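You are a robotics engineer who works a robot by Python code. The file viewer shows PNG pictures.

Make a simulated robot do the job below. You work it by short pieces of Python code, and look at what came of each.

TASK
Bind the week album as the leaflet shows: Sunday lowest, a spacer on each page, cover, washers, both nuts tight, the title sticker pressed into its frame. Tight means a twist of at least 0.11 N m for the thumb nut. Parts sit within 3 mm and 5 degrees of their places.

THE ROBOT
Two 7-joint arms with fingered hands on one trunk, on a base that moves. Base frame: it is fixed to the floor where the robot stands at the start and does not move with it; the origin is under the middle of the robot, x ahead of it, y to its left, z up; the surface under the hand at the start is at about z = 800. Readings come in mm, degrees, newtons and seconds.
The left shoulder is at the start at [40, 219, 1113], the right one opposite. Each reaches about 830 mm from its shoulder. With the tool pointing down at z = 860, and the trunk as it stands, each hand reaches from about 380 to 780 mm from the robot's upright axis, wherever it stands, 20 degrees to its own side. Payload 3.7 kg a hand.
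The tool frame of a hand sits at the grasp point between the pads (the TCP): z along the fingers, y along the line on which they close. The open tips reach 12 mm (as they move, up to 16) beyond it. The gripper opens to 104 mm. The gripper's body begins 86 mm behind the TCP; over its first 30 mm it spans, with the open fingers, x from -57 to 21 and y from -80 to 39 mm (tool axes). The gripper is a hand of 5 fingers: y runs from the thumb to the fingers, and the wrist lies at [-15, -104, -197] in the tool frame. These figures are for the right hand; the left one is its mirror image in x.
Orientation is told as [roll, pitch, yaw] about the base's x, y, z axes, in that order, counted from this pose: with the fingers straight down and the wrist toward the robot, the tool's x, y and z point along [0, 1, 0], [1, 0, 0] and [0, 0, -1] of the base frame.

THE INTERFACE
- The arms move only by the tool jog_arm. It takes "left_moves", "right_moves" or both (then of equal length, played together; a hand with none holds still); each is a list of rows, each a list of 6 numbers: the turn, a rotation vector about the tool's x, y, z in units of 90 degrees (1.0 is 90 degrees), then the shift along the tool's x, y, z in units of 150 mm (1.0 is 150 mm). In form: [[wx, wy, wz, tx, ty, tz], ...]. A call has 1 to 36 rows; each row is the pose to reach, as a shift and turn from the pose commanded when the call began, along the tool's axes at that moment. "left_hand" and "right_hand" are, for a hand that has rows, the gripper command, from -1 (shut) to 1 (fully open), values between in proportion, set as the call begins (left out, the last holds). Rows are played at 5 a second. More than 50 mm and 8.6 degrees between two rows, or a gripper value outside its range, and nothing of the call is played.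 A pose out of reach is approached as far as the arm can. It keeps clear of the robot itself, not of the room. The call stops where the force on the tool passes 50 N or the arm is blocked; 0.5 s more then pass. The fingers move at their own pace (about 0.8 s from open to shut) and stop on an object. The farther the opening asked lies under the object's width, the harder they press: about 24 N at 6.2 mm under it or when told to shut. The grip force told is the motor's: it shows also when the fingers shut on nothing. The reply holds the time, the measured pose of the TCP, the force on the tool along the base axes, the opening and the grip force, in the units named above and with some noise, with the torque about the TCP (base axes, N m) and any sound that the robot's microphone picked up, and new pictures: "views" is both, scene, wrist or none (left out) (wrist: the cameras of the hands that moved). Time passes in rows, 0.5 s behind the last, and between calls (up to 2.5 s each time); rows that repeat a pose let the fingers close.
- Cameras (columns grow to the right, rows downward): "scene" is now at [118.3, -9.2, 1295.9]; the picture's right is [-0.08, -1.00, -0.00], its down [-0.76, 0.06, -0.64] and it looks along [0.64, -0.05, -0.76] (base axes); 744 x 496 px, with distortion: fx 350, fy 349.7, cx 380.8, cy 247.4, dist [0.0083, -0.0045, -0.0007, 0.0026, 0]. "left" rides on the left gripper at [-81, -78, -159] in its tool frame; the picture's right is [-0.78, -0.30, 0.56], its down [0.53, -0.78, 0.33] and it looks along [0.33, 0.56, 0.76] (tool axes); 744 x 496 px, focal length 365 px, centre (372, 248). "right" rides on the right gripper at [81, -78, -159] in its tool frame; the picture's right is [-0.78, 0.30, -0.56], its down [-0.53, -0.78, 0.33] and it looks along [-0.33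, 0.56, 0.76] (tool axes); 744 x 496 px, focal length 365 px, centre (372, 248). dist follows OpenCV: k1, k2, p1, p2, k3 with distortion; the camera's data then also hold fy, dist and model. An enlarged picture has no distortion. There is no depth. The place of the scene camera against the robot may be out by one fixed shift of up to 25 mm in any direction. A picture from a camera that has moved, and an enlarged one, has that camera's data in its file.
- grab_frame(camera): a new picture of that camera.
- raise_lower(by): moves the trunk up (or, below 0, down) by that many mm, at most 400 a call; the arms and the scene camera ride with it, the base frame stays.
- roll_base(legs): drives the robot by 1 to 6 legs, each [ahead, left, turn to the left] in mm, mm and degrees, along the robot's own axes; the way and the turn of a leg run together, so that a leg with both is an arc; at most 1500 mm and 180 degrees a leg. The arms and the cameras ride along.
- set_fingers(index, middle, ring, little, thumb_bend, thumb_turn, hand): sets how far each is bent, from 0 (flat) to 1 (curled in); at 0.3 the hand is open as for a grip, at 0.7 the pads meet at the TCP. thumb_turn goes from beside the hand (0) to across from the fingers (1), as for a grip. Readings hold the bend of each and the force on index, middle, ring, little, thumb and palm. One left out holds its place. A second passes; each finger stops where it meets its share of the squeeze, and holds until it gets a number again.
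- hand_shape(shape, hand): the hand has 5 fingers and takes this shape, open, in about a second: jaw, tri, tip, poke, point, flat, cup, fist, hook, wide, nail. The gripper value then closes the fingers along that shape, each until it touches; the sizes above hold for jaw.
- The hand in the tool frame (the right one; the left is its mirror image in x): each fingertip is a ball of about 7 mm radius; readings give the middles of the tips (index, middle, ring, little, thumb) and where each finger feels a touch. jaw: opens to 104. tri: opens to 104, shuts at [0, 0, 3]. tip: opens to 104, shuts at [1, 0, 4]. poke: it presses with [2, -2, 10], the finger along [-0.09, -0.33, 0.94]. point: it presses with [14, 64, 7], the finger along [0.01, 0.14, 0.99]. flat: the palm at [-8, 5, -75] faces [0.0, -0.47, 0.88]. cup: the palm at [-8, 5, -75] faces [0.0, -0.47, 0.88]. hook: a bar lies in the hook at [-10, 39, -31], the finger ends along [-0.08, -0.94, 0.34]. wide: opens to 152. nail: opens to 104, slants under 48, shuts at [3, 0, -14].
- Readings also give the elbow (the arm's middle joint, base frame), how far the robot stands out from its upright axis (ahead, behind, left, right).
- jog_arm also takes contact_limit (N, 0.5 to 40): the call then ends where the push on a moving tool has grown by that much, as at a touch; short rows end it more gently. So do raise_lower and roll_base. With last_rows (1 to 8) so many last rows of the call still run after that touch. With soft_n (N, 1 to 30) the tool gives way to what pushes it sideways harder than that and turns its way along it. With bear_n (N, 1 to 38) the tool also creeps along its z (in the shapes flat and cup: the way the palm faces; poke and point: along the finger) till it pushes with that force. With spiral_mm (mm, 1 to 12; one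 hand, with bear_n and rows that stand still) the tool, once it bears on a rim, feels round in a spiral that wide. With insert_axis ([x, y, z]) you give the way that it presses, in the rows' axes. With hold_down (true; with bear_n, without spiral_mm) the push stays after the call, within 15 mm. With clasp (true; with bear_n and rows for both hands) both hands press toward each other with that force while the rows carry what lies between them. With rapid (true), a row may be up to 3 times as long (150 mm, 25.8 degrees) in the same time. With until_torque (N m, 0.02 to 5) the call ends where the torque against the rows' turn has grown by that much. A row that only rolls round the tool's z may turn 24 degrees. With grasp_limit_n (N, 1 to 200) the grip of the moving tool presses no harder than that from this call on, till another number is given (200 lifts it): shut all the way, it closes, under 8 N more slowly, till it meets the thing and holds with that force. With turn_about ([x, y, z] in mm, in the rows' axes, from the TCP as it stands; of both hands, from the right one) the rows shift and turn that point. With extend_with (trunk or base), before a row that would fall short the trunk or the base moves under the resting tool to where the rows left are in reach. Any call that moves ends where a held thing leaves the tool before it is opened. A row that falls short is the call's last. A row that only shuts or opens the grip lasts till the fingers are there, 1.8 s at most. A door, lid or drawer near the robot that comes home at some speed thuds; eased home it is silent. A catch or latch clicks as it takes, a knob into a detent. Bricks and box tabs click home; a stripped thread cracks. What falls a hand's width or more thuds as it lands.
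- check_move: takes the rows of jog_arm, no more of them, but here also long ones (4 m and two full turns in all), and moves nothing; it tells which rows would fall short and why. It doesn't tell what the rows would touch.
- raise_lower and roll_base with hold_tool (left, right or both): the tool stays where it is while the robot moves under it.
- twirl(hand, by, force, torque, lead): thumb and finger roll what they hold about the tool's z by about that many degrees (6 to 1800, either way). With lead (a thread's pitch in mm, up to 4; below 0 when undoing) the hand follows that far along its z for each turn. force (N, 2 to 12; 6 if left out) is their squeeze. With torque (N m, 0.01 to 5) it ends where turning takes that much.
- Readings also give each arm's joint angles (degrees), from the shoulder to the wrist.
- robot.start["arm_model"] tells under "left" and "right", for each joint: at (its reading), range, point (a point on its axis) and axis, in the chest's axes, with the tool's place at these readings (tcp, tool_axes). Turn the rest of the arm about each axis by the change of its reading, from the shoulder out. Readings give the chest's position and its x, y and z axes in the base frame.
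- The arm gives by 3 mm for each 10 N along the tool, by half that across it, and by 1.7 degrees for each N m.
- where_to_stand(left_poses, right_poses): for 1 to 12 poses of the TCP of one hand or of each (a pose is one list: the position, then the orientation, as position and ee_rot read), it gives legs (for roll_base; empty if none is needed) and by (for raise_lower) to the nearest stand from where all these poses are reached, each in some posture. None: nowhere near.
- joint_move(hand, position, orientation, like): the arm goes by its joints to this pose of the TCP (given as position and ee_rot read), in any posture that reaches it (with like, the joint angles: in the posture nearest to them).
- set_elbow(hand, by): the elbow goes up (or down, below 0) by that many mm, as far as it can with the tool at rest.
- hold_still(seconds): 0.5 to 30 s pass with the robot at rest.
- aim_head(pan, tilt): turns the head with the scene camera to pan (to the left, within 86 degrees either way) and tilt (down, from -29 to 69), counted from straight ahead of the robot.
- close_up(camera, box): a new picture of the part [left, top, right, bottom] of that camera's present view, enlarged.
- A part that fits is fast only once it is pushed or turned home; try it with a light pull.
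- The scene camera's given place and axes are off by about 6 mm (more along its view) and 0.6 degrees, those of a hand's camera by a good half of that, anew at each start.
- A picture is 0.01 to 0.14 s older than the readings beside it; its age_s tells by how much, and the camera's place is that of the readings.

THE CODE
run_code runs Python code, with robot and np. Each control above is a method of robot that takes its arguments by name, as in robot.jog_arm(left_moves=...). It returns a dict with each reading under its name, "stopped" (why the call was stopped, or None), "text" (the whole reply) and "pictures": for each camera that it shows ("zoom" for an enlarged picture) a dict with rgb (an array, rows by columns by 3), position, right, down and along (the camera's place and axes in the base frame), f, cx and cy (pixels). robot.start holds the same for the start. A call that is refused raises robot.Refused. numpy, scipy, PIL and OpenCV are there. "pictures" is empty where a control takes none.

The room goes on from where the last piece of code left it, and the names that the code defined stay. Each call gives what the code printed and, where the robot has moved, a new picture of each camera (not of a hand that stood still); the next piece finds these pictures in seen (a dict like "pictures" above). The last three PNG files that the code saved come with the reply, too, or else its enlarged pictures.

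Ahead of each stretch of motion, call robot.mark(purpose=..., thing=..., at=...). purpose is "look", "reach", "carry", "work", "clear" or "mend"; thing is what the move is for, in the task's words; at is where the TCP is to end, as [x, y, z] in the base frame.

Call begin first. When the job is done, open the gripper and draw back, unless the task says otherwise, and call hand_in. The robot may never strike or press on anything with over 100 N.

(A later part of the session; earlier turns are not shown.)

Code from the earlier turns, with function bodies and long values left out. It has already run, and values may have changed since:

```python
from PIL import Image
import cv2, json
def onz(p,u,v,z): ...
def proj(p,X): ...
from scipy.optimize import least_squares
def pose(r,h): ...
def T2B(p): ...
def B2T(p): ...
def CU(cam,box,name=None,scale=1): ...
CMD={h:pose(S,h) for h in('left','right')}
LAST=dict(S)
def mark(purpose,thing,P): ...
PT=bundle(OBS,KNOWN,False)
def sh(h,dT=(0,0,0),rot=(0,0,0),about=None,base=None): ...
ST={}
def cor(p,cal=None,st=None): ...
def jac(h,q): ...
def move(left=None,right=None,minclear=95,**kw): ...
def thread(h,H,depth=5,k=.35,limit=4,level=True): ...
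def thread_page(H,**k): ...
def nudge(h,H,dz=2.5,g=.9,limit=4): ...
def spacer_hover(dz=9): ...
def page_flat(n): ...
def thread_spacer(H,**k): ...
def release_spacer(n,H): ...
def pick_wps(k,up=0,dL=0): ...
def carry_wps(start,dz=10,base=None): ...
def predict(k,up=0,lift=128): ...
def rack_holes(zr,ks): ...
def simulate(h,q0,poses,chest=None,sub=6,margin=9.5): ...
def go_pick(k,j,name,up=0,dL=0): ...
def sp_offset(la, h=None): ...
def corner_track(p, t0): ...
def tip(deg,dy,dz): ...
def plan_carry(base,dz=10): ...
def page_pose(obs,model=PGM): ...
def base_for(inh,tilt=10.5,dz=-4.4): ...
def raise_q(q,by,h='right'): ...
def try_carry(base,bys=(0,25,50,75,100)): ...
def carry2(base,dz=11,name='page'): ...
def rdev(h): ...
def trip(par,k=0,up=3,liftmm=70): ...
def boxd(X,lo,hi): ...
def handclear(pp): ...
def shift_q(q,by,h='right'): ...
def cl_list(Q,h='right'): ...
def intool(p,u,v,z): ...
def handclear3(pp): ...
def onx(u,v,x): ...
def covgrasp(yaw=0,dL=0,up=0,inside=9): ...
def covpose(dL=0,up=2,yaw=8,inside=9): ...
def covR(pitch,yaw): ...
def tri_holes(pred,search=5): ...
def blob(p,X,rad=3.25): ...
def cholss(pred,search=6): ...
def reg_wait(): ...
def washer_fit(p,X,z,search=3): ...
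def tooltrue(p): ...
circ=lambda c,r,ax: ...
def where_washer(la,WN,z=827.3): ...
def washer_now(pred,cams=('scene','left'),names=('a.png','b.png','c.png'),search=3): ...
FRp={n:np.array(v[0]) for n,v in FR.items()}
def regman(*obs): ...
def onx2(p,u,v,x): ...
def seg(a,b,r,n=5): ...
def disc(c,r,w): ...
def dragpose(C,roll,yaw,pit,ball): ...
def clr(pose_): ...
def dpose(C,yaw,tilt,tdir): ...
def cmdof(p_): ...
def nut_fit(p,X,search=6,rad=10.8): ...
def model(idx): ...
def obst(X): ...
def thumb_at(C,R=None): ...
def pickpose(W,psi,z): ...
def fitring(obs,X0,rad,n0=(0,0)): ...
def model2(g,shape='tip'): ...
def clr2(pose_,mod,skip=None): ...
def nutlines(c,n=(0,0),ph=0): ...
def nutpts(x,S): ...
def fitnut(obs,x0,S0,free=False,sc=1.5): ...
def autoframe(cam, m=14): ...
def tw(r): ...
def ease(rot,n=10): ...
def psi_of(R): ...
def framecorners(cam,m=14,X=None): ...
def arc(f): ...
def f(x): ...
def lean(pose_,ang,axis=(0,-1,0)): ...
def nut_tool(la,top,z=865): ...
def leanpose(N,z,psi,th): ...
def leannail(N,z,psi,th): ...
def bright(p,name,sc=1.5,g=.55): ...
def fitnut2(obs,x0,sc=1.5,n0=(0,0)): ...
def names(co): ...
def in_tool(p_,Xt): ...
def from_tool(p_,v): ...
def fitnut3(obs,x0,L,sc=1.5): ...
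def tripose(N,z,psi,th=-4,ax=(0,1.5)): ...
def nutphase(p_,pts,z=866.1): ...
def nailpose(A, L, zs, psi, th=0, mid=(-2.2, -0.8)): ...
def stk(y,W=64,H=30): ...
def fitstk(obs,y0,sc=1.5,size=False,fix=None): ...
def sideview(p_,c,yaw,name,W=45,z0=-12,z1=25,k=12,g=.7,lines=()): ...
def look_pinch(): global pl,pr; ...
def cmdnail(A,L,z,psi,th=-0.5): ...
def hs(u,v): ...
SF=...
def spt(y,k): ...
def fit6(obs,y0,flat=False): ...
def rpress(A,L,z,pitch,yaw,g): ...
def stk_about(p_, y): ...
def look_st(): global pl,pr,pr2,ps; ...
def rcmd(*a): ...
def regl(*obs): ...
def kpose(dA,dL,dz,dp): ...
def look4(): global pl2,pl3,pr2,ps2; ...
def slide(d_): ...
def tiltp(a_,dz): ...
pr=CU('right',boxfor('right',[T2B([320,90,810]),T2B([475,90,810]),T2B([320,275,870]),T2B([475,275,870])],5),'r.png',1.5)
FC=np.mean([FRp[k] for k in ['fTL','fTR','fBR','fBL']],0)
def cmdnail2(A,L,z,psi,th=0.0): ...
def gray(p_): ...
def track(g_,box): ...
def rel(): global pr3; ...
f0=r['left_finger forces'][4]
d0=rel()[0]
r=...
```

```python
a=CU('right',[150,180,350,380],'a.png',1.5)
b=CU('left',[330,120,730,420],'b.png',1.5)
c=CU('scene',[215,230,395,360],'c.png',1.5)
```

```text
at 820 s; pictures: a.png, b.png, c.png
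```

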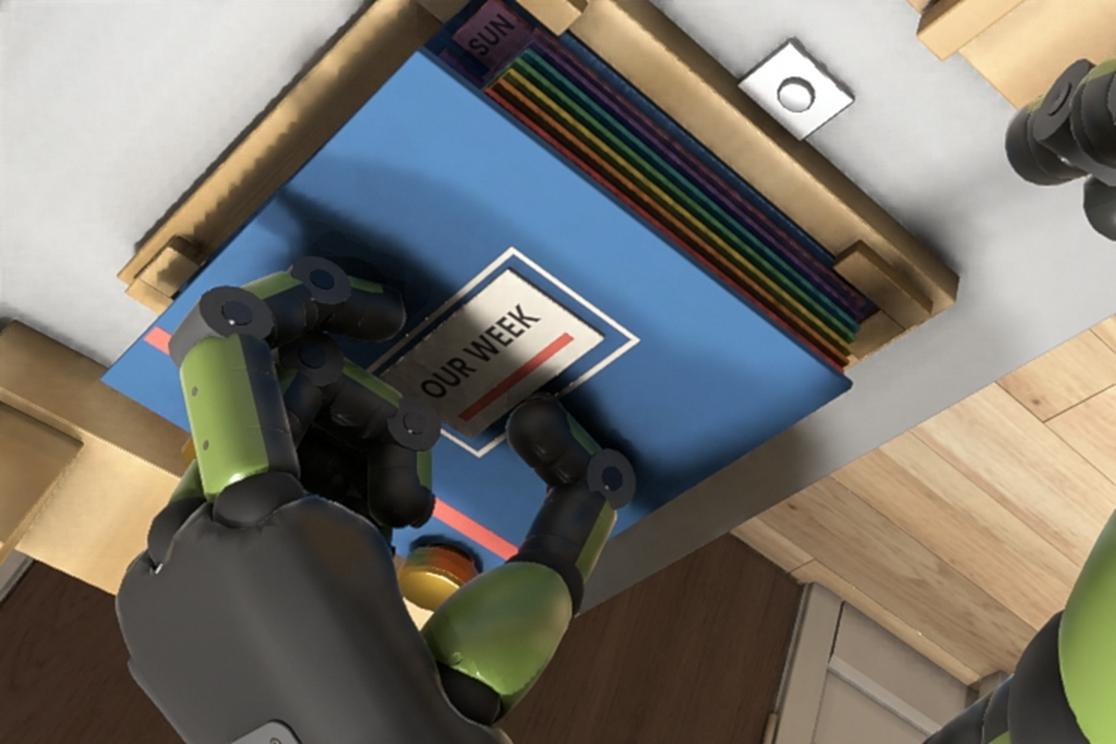

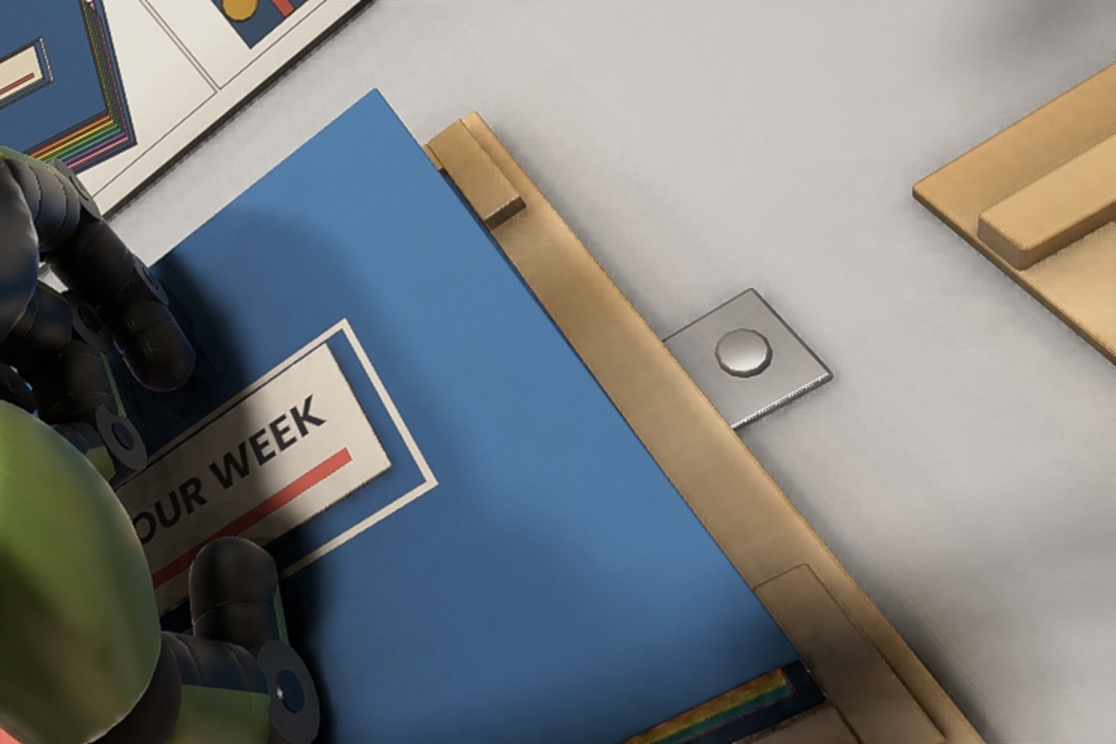

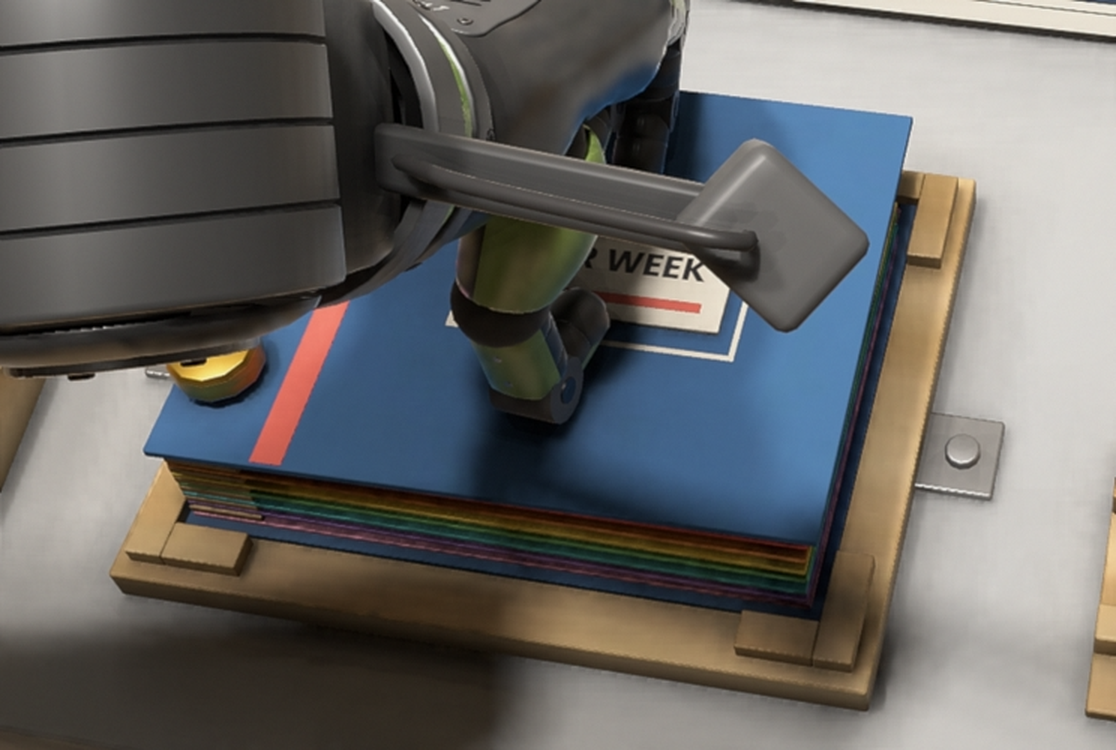

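```python
P0=pose(LAST,'left')[0]
mark('clear','title sticker',P0+T2B((-4,6,30)))
r=move(left=[sh('left',dT=(-2.5,0,0.5)),sh('left',dT=(-3,0,6)),sh('left',dT=(-4,6,30))],vmax=12,quiet=True)
print(B2T(pose(r,'left')[0]),r['left_finger forces'],B2T(r['left_force']),r['stopped'])
print(rel())
a=CU('right',[150,180,350,380],'a.png',1.5)
b=CU('right',[192,238,282,318],'b.png',1.5)
```

```text
[401.68 175.42 876.1 ] [0.1, 0.0, 0.1, 0.0, 0.2, 0.0] [ 0.75 -0.13  1.1 ] None
(array([0.53, 0.15]), array([2.69, 0.05]))
at 822 s; pictures: scene, left, a.png, b.png
```

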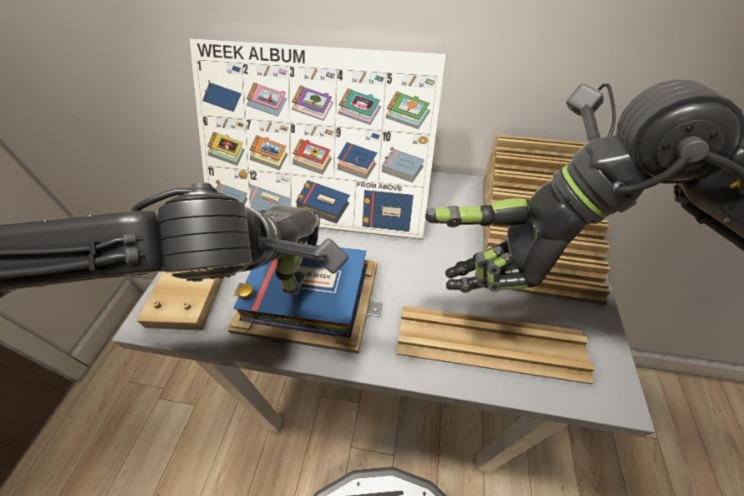

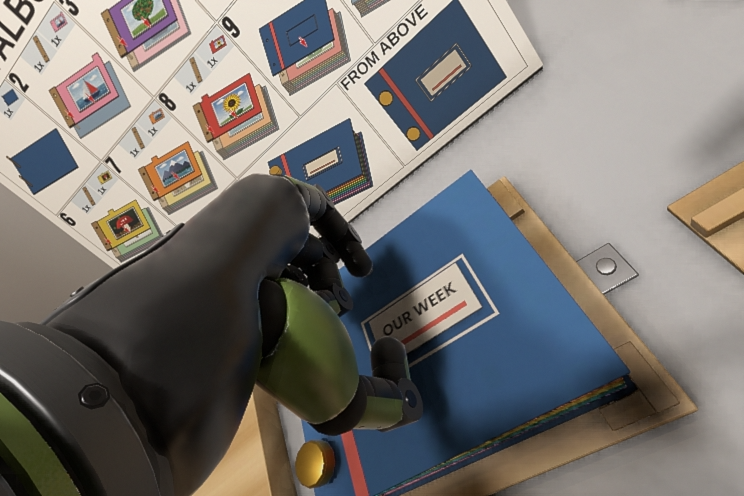

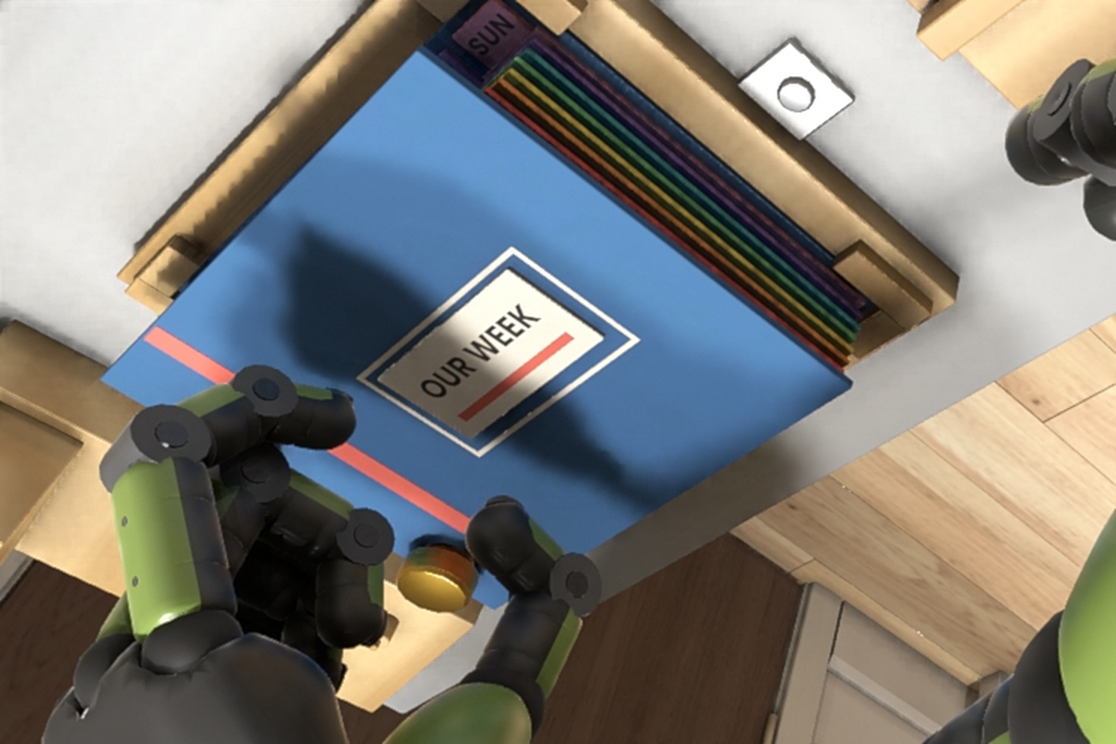

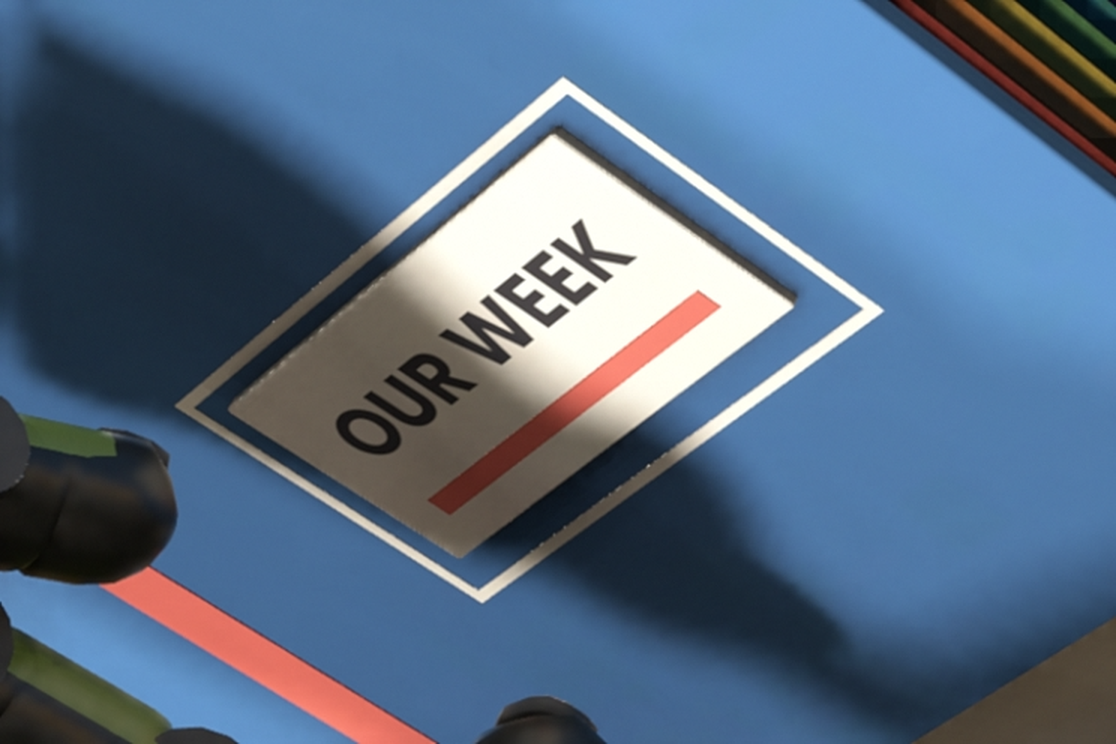

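```python
import copy
STsave=copy.deepcopy(ST)
# first: where is the frame now with the old registration of this camera pose
q=cor(b)
for n,uv in dict(fTL=(175,405),fTR=(563,76),fBR=(885,310),fBL=(482,604)).items():
    try:
        X=B2T(onz(q,uv[0]/1.5,uv[1]/1.5,853.6))
    except Exception as e:
        X=B2T(onz(q,np.array(uv)/1.5,853.6))
    print(n,X.round(2),(X-FRp[n]).round(2))
regl((b,'fTL',175,405),(b,'fTR',563,76),(b,'fBR',885,310),(b,'fBL',482,604))
y=fit6([(b,'FL',229,409),(b,'FR',555,134),(b,'NR',795,304),(b,'NL',460,558),(b,'rTL',428,499),(b,'rTR',700,290),(b,'rBR',721,306),(b,'rBL',449,515)],np.array([*FC[:2],855.3,0,0,0]))
print(SF,FC)
def fflat(y):
    q=cor(b);o=[]
    for k,u,v in [('FL',229,409),('FR',555,134),('NR',795,304),('NL',460,558),('rTL',428,499),('rTR',700,290),('rBR',721,306),('rBL',449,515)]:
        o+=list(proj(q,T2B(spt([y[0],y[1],855.3,y[2],0,0],k)))-np.array([u,v])/1.5)
    return np.array(o)
bb=least_squares(fflat,[*FC[:2],0]);print(bb.x-np.r_[FC[:2],0],bb.fun.round(1))
ST.clear();ST.update(STsave)
```

```text
fTL [418.13 202.72 853.6 ] [ 1.37 -3.45  0.  ]
fTR [418.85 127.04 853.6 ] [ 2.49 -3.   -0.  ]
fBR [378.93 126.42 853.6 ] [ 2.7  -3.72  0.  ]
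fBL [378.14 202.51 853.6 ] [ 1.46 -3.95  0.  ]
right [ 2.34  4.12  1.83 -0.05 -0.42  0.69] [-0.3  0.2  0.5  0.2  0.1  0.3 -0.4 -0.7]
sticker A,L,z,yaw,rollA,pitchL [397.59 169.27 853.86  -0.12   0.2    0.18] rms 0.14 off [1.08 1.07 0.26]
{'FR': (15, -32), 'NR': (-15, -32), 'NL': (-15, 32), 'FL': (15, 32), 'rTR': array([ -6.95, -26.17]), 'rBR': array([ -9.87, -25.83]), 'rTL': array([-6.96, 26.36]), 'rBL': array([-10.  ,  26.38]), 'kB': array([ -0.18, -24.49]), 'kT': array([  6.85, -25.12]), 'eB': array([0.96, 8.74]), 'eB2': array([1.  , 8.22])} [396.51 168.2  853.6 ]
[ 1.57 -0.62 -0.04] [-1.1  0.2 -0.6 -0.1  0.8  2.1  0.5  0.8 -0.7  0.1  0.1 -1.8  0.2 -0.6  0.7 -0.6]
at 822 s; pictures: none, as the robot has not moved
```

```python
def walk(v,name,depth=0):
    if isinstance(v,dict):
        if 'rgb' in v and 'position' in v:
            yield name,v
        elif depth<2:
            for k,w in list(v.items()):
                yield from walk(w,f'{name}[{k!r}]',depth+1)
    elif isinstance(v,(list,tuple)) and depth<2 and len(v)<40:
        for i,w in enumerate(v):
            yield from walk(w,f'{name}[{i}]',depth+1)
for k,v in list(globals().items()):
    if k.startswith('_'): continue
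    for n,p in walk(v,k):
        print(n,p.get('cam'),np.round(p['position'],1),round(p['f']),round(p['cx']),round(p['cy']),p['rgb'].shape)
print(PT)
```

```text
75 (496, 744, 3)
LM2[4][1] left [ 380.7  254.3 1027.8] 1708 -414 75 (496, 744, 3)
LM2[5][1] left [ 380.7  254.3 1027.8] 1708 -414 75 (496, 744, 3)
LM2[6][1] left [ 380.7  254.3 1027.8] 1029 -304 -203 (496, 744, 3)
zr right [ 420.6 -195.2  982. ] 2263 973 -322 (496, 744, 3)
ra2 right [ 468.8 -575.7 1027.4] 1810 903 -35 (496, 744, 3)
obs[0][0] left [ 327.8   12.8 1006.5] 1132 208 56 (496, 744, 3)
obs[1][0] left [ 327.8   12.8 1006.5] 1132 208 56 (496, 744, 3)
obs[2][0] left [ 327.8   12.8 1006.5] 1132 208 56 (496, 744, 3)
obs[3][0] left [ 327.8   12.8 1006.5] 1132 208 56 (496, 744, 3)
obs[4][0] left [ 327.8   12.8 1006.5] 1132 208 56 (496, 744, 3)
obs[5][0] left [ 327.8   12.8 1006.5] 1132 208 56 (496, 744, 3)
obs[6][0] left [ 327.8   12.8 1006.5] 1132 208 56 (496, 744, 3)
obs[7][0] left [ 327.8   12.8 1006.5] 1132 208 56 (496, 744, 3)
obs[8][0] right [ 440.9 -235.4 1098.7] 2514 1326 48 (496, 744, 3)
obs[9][0] right [ 440.9 -235.4 1098.7] 2514 1326 48 (496, 744, 3)
obs[10][0] right [ 440.9 -235.4 1098.7] 2514 1326 48 (496, 744, 3)
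obs[11][0] right [ 440.9 -235.4 1098.7] 2514 1326 48 (496, 744, 3)
obs[12][0] right [ 440.9 -235.4 1098.7] 2514 1326 48 (496, 744, 3)
obs[13][0] right [ 440.9 -235.4 1098.7] 2514 1326 48 (496, 744, 3)
obs[14][0] right [ 440.9 -235.4 1098.7] 2514 1326 48 (496, 744, 3)
obs[15][0] right [ 440.9 -235.4 1098.7] 2514 1326 48 (496, 744, 3)
obs[16][0] right [ 440.9 -235.4 1098.7] 2514 1326 48 (496, 744, 3)
p3 right [ 420.4 -194.2  980.3] 2012 714 -39 (496, 744, 3)
cr right [ 398.  -564.1  996.8] 787 522 524 (496, 744, 3)
w1_ scene [ 118.9   -7.3 1293.3] 1758 -1101 -263 (500, 744, 3)
w2_ scene [ 118.9   -7.3 1293.3] 2501 -262 838 (500, 744, 3)
w3_ scene [ 118.9   -7.3 1293.3] 1586 1512 124 (500, 744, 3)
h1 scene [ 118.3   -7.  1294.1] 1838 1192 249 (500, 744, 3)
h3 right [ 421.  -195.5  981.7] 1234 852 -343 (496, 744, 3)
zl left [ 300.7  181.8 1007.5] 2012 218 -94 (496, 744, 3)
s1 scene [ 118.2   -6.5 1298.9] 1205 634 112 (500, 744, 3)
s2 scene [ 118.3   -6.9 1297.9] 3881 1803 -529 (500, 744, 3)
sN scene [ 119.    -7.3 1293.6] 2595 1865 -93 (500, 744, 3)
lN left [ 458.   328.3 1091.7] 1293 -574 -7 (496, 744, 3)
p_ right [ 491.7  -58.6 1029.8] 1372 498 105 (496, 744, 3)
robot_sc['pictures']['scene'] scene [ 117.8   -6.5 1294.2] 350 381 247 (496, 744, 3)
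ps scene [ 118.4   -7.2 1294.9] 1304 674 72 (500, 744, 3)
sa scene [ 118.5   -7.4 1295.2] 4069 1744 202 (500, 744, 3)
lb left [303.9 145.1 949.1] 953 142 595 (496, 744, 3)
lc left [ 366.9  163.6 1018.6] 2586 -748 -723 (496, 744, 3)
rb right [ 420.4 -194.4  980.2] 4893 2021 -1140 (496, 744, 3)
os_[0] scene [ 118.5   -7.1 1297.9] 3881 1870 -218 (500, 744, 3)
ol[0] left [ 364.1  197.2 1040.7] 1393 227 69 (496, 744, 3)
or_[0] right [ 420.4 -194.4  980.2] 4893 2021 -1140 (496, 744, 3)
rc right [ 420.4 -194.4  980.2] 2012 714 -39 (496, 744, 3)
pr right [ 441.1 -234.9 1099. ] 834 707 222 (496, 744, 3)
FS['scene'][0] scene [ 118.3   -6.9 1297.9] 3064 962 -49 (500, 744, 3)
FS['left'][0] left [ 297.   203.  1043.7] 1414 298 480 (496, 744, 3)
FS['right'][0] right [ 420.3 -195.2  981.7] 2155 691 -136 (496, 744, 3)
s3 scene [ 119.    -8.9 1297.8] 3881 659 -750 (500, 744, 3)
s4 scene [ 118.3   -6.9 1297.9] 4990 598 34 (500, 744, 3)
sn_ scene [ 119.3   -7.1 1299.6] 4990 3084 -24 (500, 744, 3)
ps_ scene [ 118.2   -6.5 1298.9] 3092 963 -56 (500, 744, 3)
sp scene [ 118.2   -6.5 1298.9] 5373 2161 87 (500, 744, 3)
pl left [ 347.1  177.5 1096.9] 604 129 360 (496, 744, 3)
pg right [ 420.4 -193.9  980.4] 2181 683 -149 (496, 744, 3)
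pn right [ 420.4 -194.5  980.3] 2414 799 -642 (496, 744, 3)
obsn[0][0] right [ 420.4 -194.5  980.3] 2414 799 -642 (496, 744, 3)
pc scene [ 118.3   -7.3 1294.9] 4058 1148 -140 (500, 744, 3)
pl2 left [ 326.4   14.4 1002.9] 1132 208 56 (496, 744, 3)
pw left [ 374.3  222.6 1018.9] 3017 240 -289 (496, 744, 3)
on[0] left [ 364.1  197.2 1040.7] 2130 -623 -362 (496, 744, 3)
of[0] left [ 364.1  197.2 1040.7] 2785 63 -320 (496, 744, 3)
pz left [ 364.1  197.2 1040.7] 1393 303 -8 (496, 744, 3)
oL[0] left [ 440.9  203.1 1021.5] 1065 305 52 (496, 744, 3)
oR[0] right [ 420.4 -193.9  980.4] 2743 1766 -688 (496, 744, 3)
pr2 right [ 440.9 -235.3 1098.7] 2263 1209 62 (496, 744, 3)
ps2 scene [ 118.3   -7.3 1294.9] 4058 1148 -140 (500, 744, 3)
pl3 left [ 329.7   45.7 1006.8] 2012 273 -232 (496, 744, 3)
pr3 right [ 440.9 -235.3 1098.7] 2263 1209 62 (496, 744, 3)
{'pfb': array([474.  , 148.46, 816.79]), 'pnb': array([406.09, 165.43, 816.81]), 'pft': array([473.99, 148.39, 862.41]), 'pnt': array([406.04, 165.37, 862.47]), 'bFL': array([513.51, 151.31, 815.14]), 'bFR': array([471.53, -13.91, 817.78]), 'bNR': array([343.13,  18.22, 818.36]), 'bNL': array([384.26, 182.79, 818.48]), 'jFR': array([482.03, -32.27, 813.98]), 'screw': array([395.23, -21.82, 807.13]), 'wn': array([444.3 , 306.63, 827.59]), 'pegL': array([415.57, 307.54, 838.24]), 'pegR': array([409.69, 261.82, 838.27]), 'oTL': array([ 452.59, -227.97,  923.21]), 'oTR': array([ 412.34, -388.41,  922.66]), 'oHT': array([ 446.33, -236.75,  901.95]), 'oHB': array([ 436.66, -234.38,  832.04]), 'pTL': array([ 485.76, -236.75,  937.  ]), 'pTR': array([ 445.45, -396.38,  937.65]), 'pHT': array([ 479.62, -245.17,  915.39]), 'gTL': array([ 519.16, -244.94,  950.56]), 'gTR': array([ 480.32, -406.11,  950.62]), 'gHT': array([ 511.89, -253.22,  929.85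]), 'rTR': array([ 512.97, -414.16,  964.55]), 'rHT': array([ 545.86, -261.69,  943.36]), 'kHT': array([ 579.42, -269.98,  956.95]), 'kTL': array([ 585.27, -261.54,  978.99]), 'yHT': array([ 612.55, -278.42,  971.11]), 'yTL': array([ 618.46, -269.7 ,  992.69]), 'tHT': array([ 644.66, -285.99,  985.85]), 'tTL': array([ 651.13, -277.93, 1006.92]), 'cHT': array([ 677.58, -294.27, 1002.84]), 'cTL': array([ 687.4 , -284.68, 1038.79]), 's1f': array([387.66, -82.23, 819.55]), 's1n': array([319.72, -65.78, 819.11]), 's2f': array([ 378.51, -120.13,  819.55]), 's3f': array([ 369.23, -158.09,  819.48]), 's4f': array([ 360.1 , -196.04,  819.4 ]), 's5f': array([ 351.04, -234.02,  819.1 ]), 's6f': array([ 341.83, -272.13,  819.1 ]), 's7f': array([ 332.6 , -310.18,  818.9 ]), 's4n': array([ 291.95, -179.72,  819.43]), 's5n': array([ 282.86, -217.71,  819.05]), 's6n': array([ 273.63, -255.61,  819.04]), 's7n': array([ 264.56, -293.64,  819.11]), 'lf1': array([586.18, -21.7 , 859.22]), 'lf2': array([568.82, -17.54, 827.79]), 'lf3': array([ 576.65, -103.48,  876.38]), 'lf4': array([543.88, -95.45, 816.67]), 'lf5': array([ 621.5 , -120.13,  956.87]), 'lfTR': array([ 679.92, -153.96, 1066.41]), 'ophTR': array([ 410.22, -371.83,  904.34]), 'ophBR': array([ 399.65, -368.9 ,  828.97]), 'railf': array([ 387.24, -394.69,  822.78]), 'kTR': array([ 545.95, -422.1 ,  978.71]), 'ktab': array([ 548.18, -421.34,  990.4 ]), 'kphTR': array([ 543.39, -405.3 ,  959.82]), 'rphTR': array([ 510.17, -397.17,  945.81]), 'yphTR': array([ 576.04, -413.21,  974.16]), 'yTR': array([ 579.03, -430.43,  992.41]), 'tTR': array([ 612.  , -438.46, 1006.62]), 'cTR': array([ 646.42, -450.51, 1038.26]), 's2n': array([ 310.52, -103.74,  819.2 ]), 's3n': array([ 301.2 , -141.71,  819.41]), 's1NL': array([299.99, -51.03, 818.59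]), 's1NR': array([295.79, -70.38, 818.02]), 'wf': array([518.63, 283.83, 827.54]), 'nn': array([441.3 , 266.26, 836.85]), 'nf': array([491.17, 254.99, 837.  ]), 'screwL': array([449.63, 194.99, 806.76]), 'plNL': array([440.77, 207.08, 803.5 ]), 'plFL': array([463.06, 201.43, 803.63]), 'stNR': array([510.04, 239.63, 869.65]), 'c1': array([378.79, 164.79, 818.44]), 'c2': array([369.32, 166.89, 818.11]), 'c3': array([377.25, 196.19, 817.24]), 'jNL': array([373.58, 200.95, 812.66]), 'p1hn': array([401.92, 165.71, 877.66]), 'p1hf': array([470.44, 151.05, 876.89]), 'p1NL': array([382.05, 179.7 , 875.43]), 'p1FL': array([494.02, 156.15, 874.85]), 'p1ph': array([465.61, 114.85, 886.43]), 'p1phN': array([391.49, 130.52, 887.24]), 'k_ph': array([467.04, 110.91, 821.9 ]), 'k_phN': array([393.81, 129.38, 821.26]), 'k_FL': array([497.84, 152.89, 818.55])}
at 822 s; pictures: none, as the robot has not moved
```

```python
def same(pold,pnew):
    # warp pnew into pold's intrinsics (same camera pose assumed)
    s=pold['f']/pnew['f'];M=np.array([[s,0,pold['cx']-s*pnew['cx']],[0,s,pold['cy']-s*pnew['cy']]])
    return cv2.warpAffine(pnew['rgb'],M,(pold['rgb'].shape[1],pold['rgb'].shape[0]),flags=cv2.INTER_CUBIC)
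s_=pr['f']/365;box=[372-pr['cx']/s_,248-pr['cy']/s_];box+= [box[0]+744/s_,box[1]+496/s_]
pn2=CU('right',[int(round(v)) for v in box]);W=same(pr,pn2)
g0=cv2.cvtColor(pr['rgb'],cv2.COLOR_RGB2GRAY);g1=cv2.cvtColor(W,cv2.COLOR_RGB2GRAY)
gm=lambda g:(255*(g/255.)**.6).astype(np.uint8)
ov=np.dstack([gm(g0),gm(g1),gm(g1)])
Image.fromarray(ov[0:440,150:700]).resize((1375,1100),Image.LANCZOS).save('a.png')
Image.fromarray(np.hstack([pr['rgb'][0:440,150:700],W[0:440,150:700]])).resize((1650,660),Image.LANCZOS).save('b.png')
```

```text
at 824 s; pictures: a.png, b.png
```

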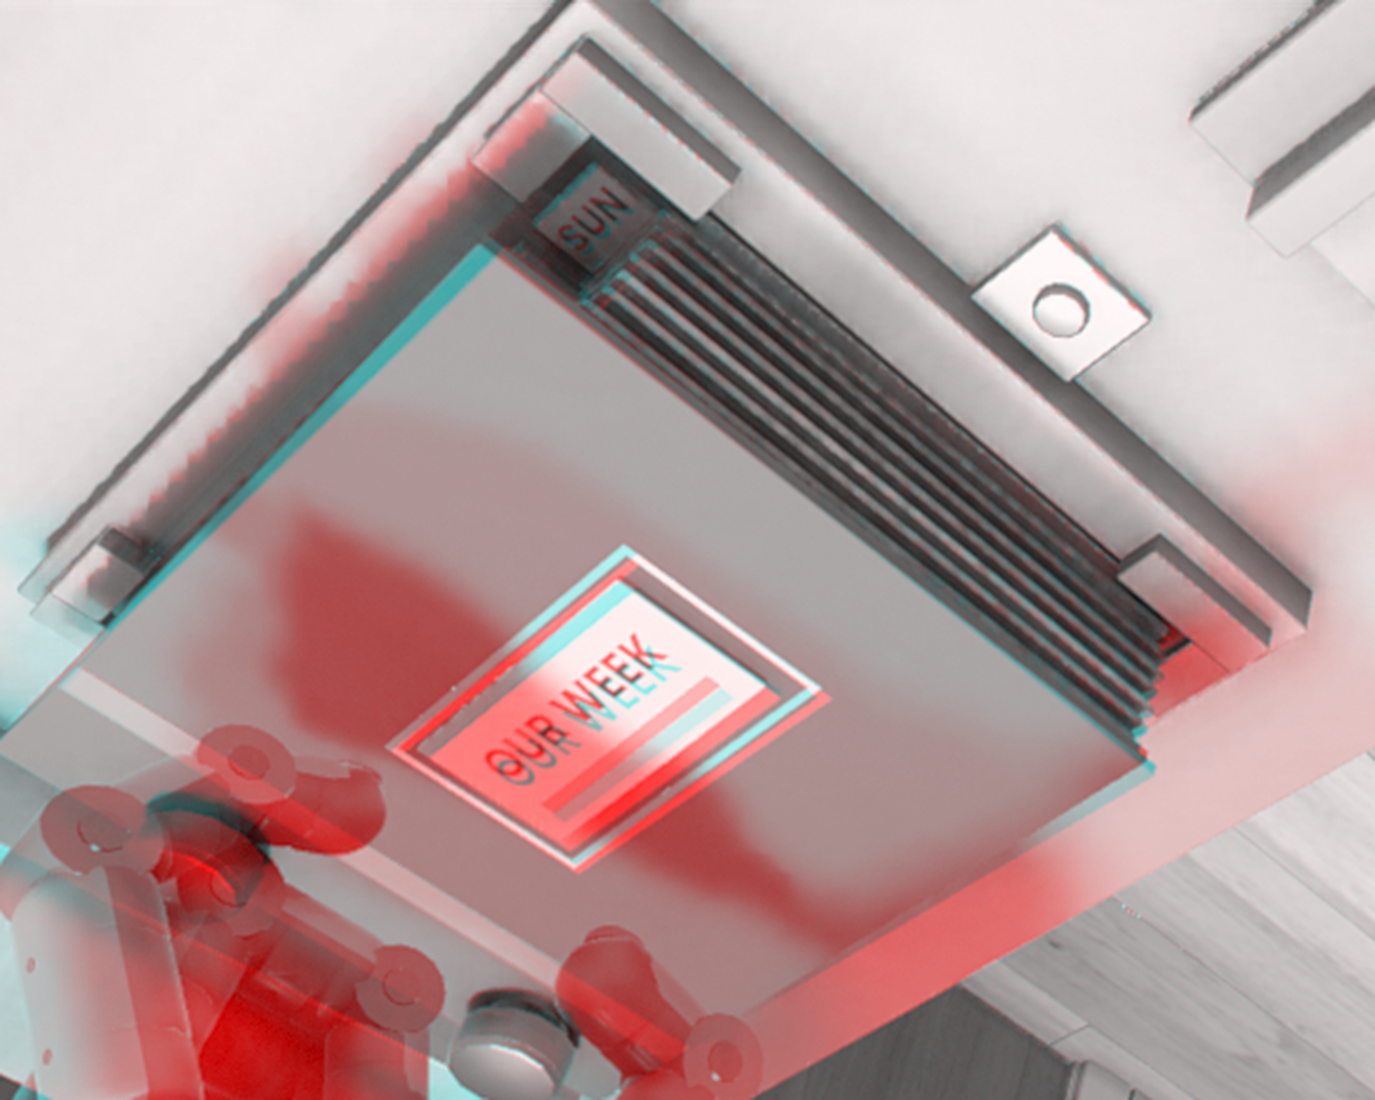

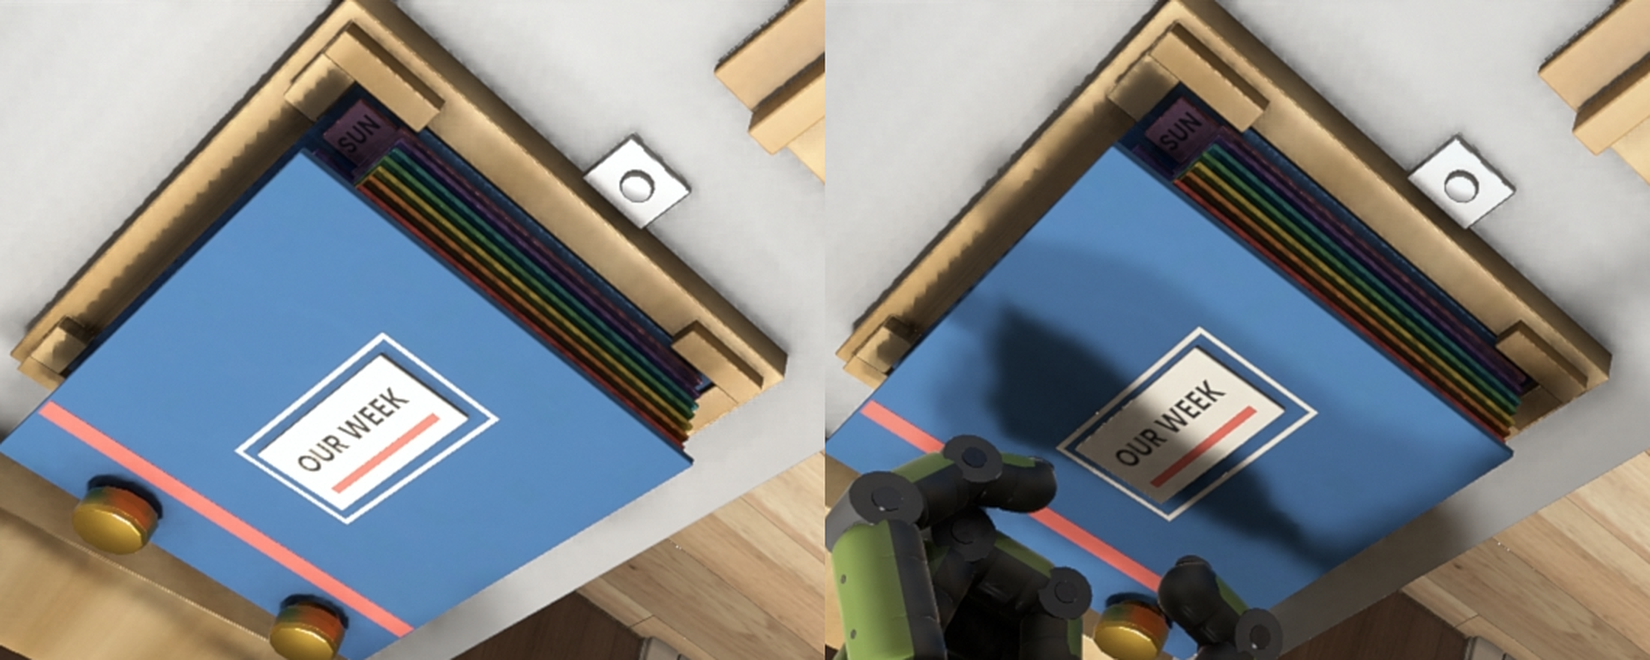

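```python
c1=CU('scene',[325,315,370,345]);bright(c1,'a.png')
c2=CU('scene',[228,300,273,330]);bright(c2,'b.png')
c3=CU('right',[240,160,315,210]);bright(c3,'c.png')
```

```text
at 827 s; pictures: a.png, b.png, c.png
```

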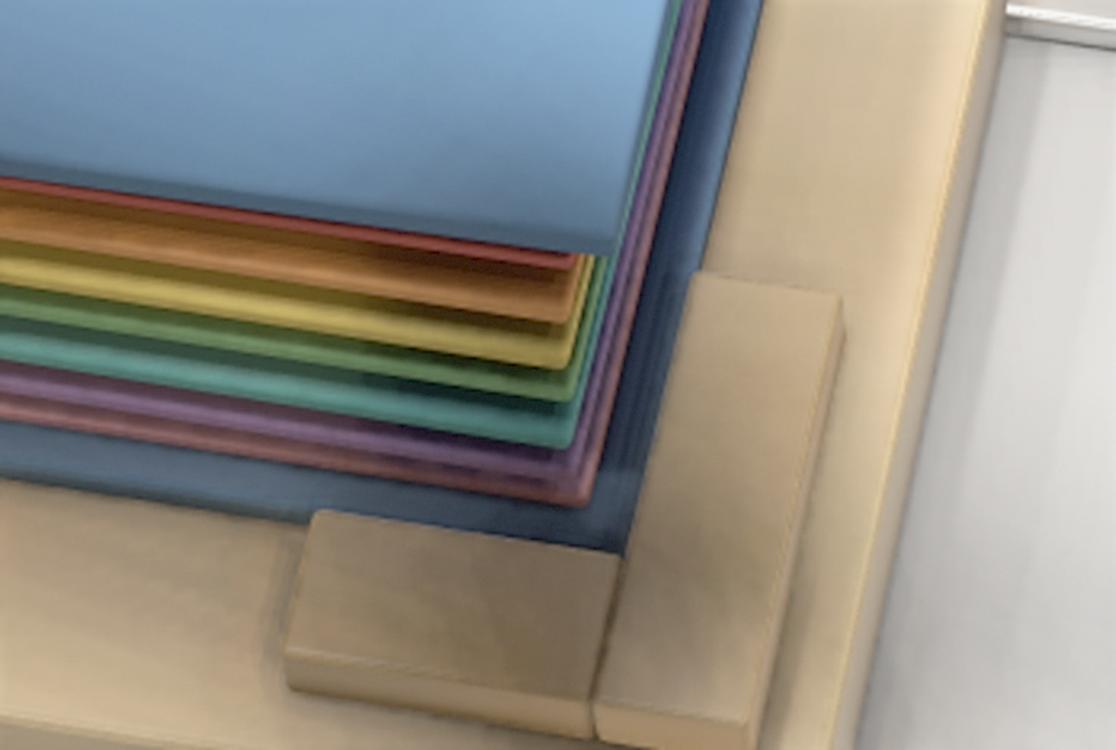

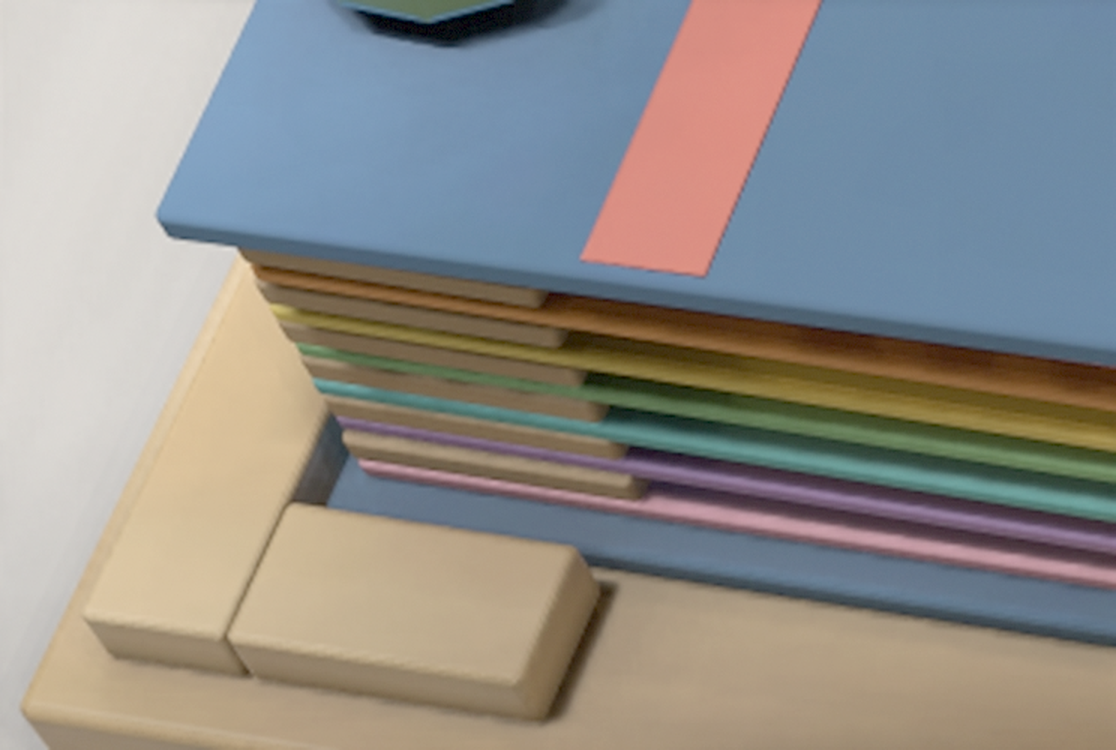

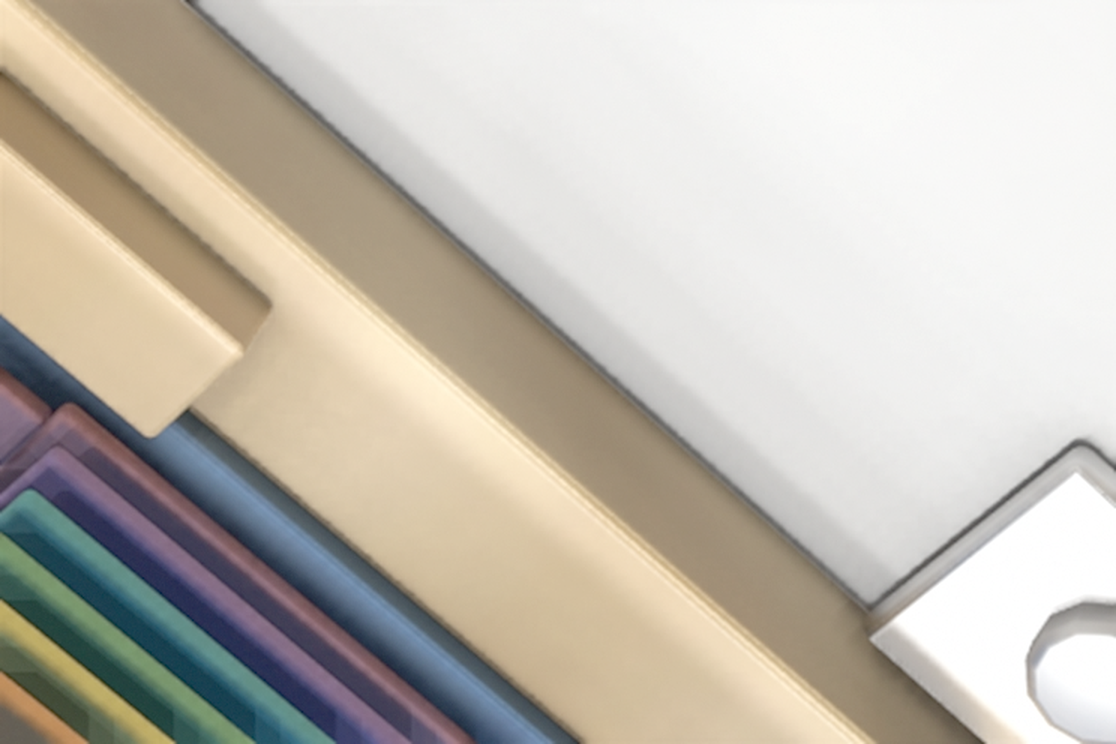

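```python
c3=CU('right',[205,172,280,222]);bright(c3,'a.png')
c4=CU('right',[300,240,375,290]);bright(c4,'b.png')
def oz(p,u,v,z): 
    q=cor(p)
    try: return B2T(onz(q,u/1.5,v/1.5,z))
    except TypeError: return B2T(onz(q,np.array([u,v])/1.5,z))
def yawl(a_,b_): return np.degrees(np.arctan2(b_[0]-a_[0],a_[1]-b_[1]))
cBL=oz(c2,170,236,850.6);cBR=oz(c1,612,256,850.6);print('cover bottom edge',cBL.round(2),cBR.round(2),yawl(cBL,cBR))
bL=oz(c2,600,567,814.5);bM=oz(c2,1116,645,814.5);bR=oz(c1,305,521,814.5);print('board bottom edge',bL.round(2),bM.round(2),bR.round(2),yawl(bL,bR))
sL=oz(c2,575,548,820);sL0=oz(c2,290,503,820);sR=oz(c1,318,510,820);sR0=oz(c1,620,555,820);print('stops',sL0.round(2),sL.round(2),sR.round(2),sR0.round(2),yawl(sL0,sR0))
for nm,z,l,r_ in[('pink',818.3,(360,470),(588,506)),('purple',823,(335,428),(578,480)),('teal',827.6,(316,391),(570,448)),('green',832.3,(300,355),(568,402)),('yellow',837,(273,317),(566,369)),('orange',841.6,(254,279),(568,322))]:
    a_=oz(c2,*l,z);b_=oz(c1,*r_,z);print(nm,a_.round(1),b_.round(1),round(yawl(a_,b_),2))
```

```text
cover bottom edge [331.13 267.9  850.6 ] [332.92  97.91 850.6 ] 0.6032069125427192
board bottom edge [329.9  250.03 814.5 ] [329.85 214.79 814.5 ] [329.42 119.65 814.5 ] -0.21344098467160164
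stops [328.64 269.05 820.  ] [328.48 249.51 820.  ] [327.82 117.87 820.  ] [327.83  98.43 820.  ] -0.27109652384016875
pink [332.4 266.4 818.3] [331.5 101.4 818.3] -0.3
purple [332.9 266.8 823. ] [331.  101.6 823. ] -0.64
teal [333.1 266.7 827.6] [330.9 101.8 827.6] -0.74
green [333.2 266.3 832.3] [331.7 101.7 832.3] -0.49
yellow [333.2 266.6 837. ] [331.7 101.5 837. ] -0.54
orange [333.4 266.4 841.6] [332.6 101.2 841.6] -0.29
at 830 s; pictures: a.png, b.png
```

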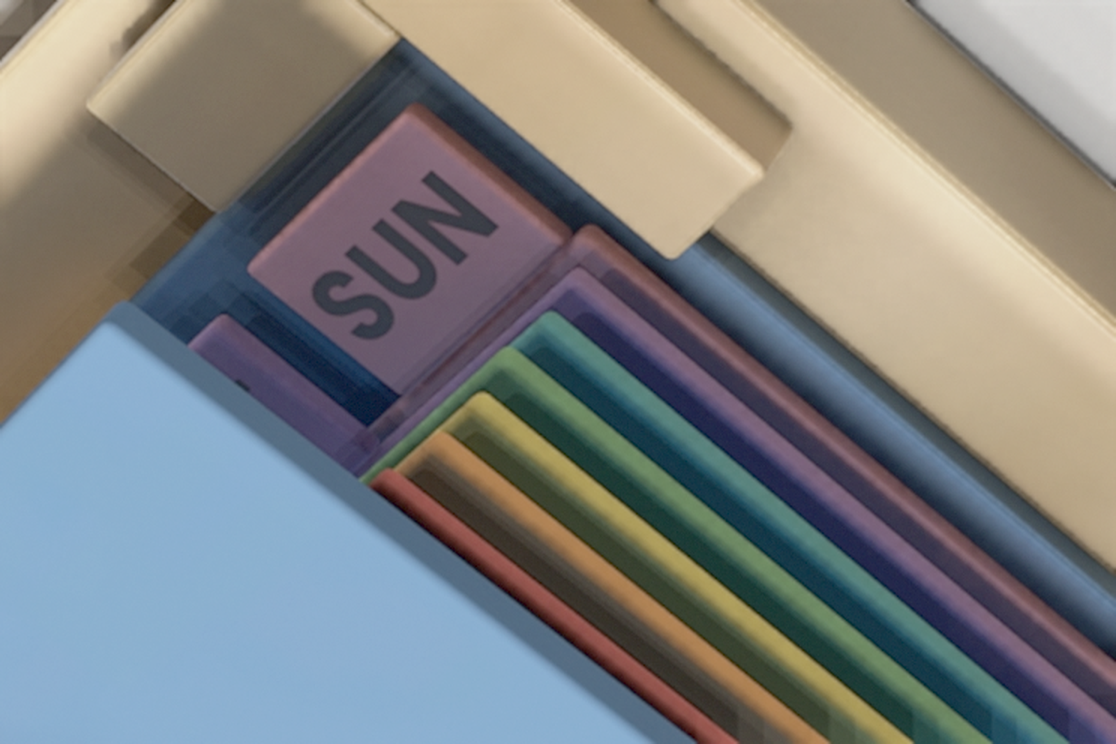

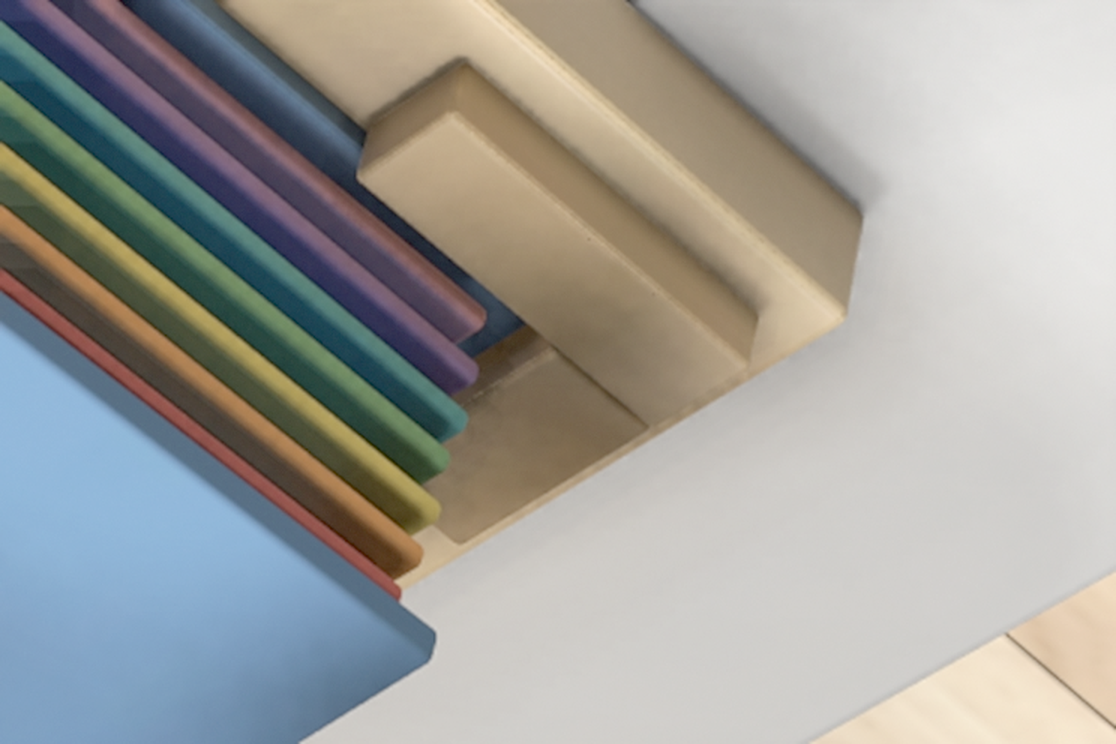

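```python
P,R=pose(LAST,'left')
print(B2T(P),[B2T(R[:,i]).round(3) for i in range(3)])
for t in LAST['left_fingertips']: print(B2T(P+R@np.array(t)).round(1))
print(B2T(CMD['left'][0]))
cTR=oz(c3,112,322,853.6);cBR2=oz(c4,430,660,853.6);print(cTR,cBR2)
```

```text
[401.68 175.42 876.1 ] [array([0.04, 1.  , 0.  ]), array([ 1.  , -0.04,  0.05]), array([ 0.05, -0.  , -1.  ])]
[425.5 174.  890.2]
[395.9 184.3 923.3]
[392.5 200.7 930.9]
[391.8 211.7 936.5]
[375.  174.5 891.1]
[396.99 171.73 878.  ]
[465.2   95.88 853.6 ] [333.48  94.54 853.6 ]
at 830 s; pictures: none, as the robot has not moved
```

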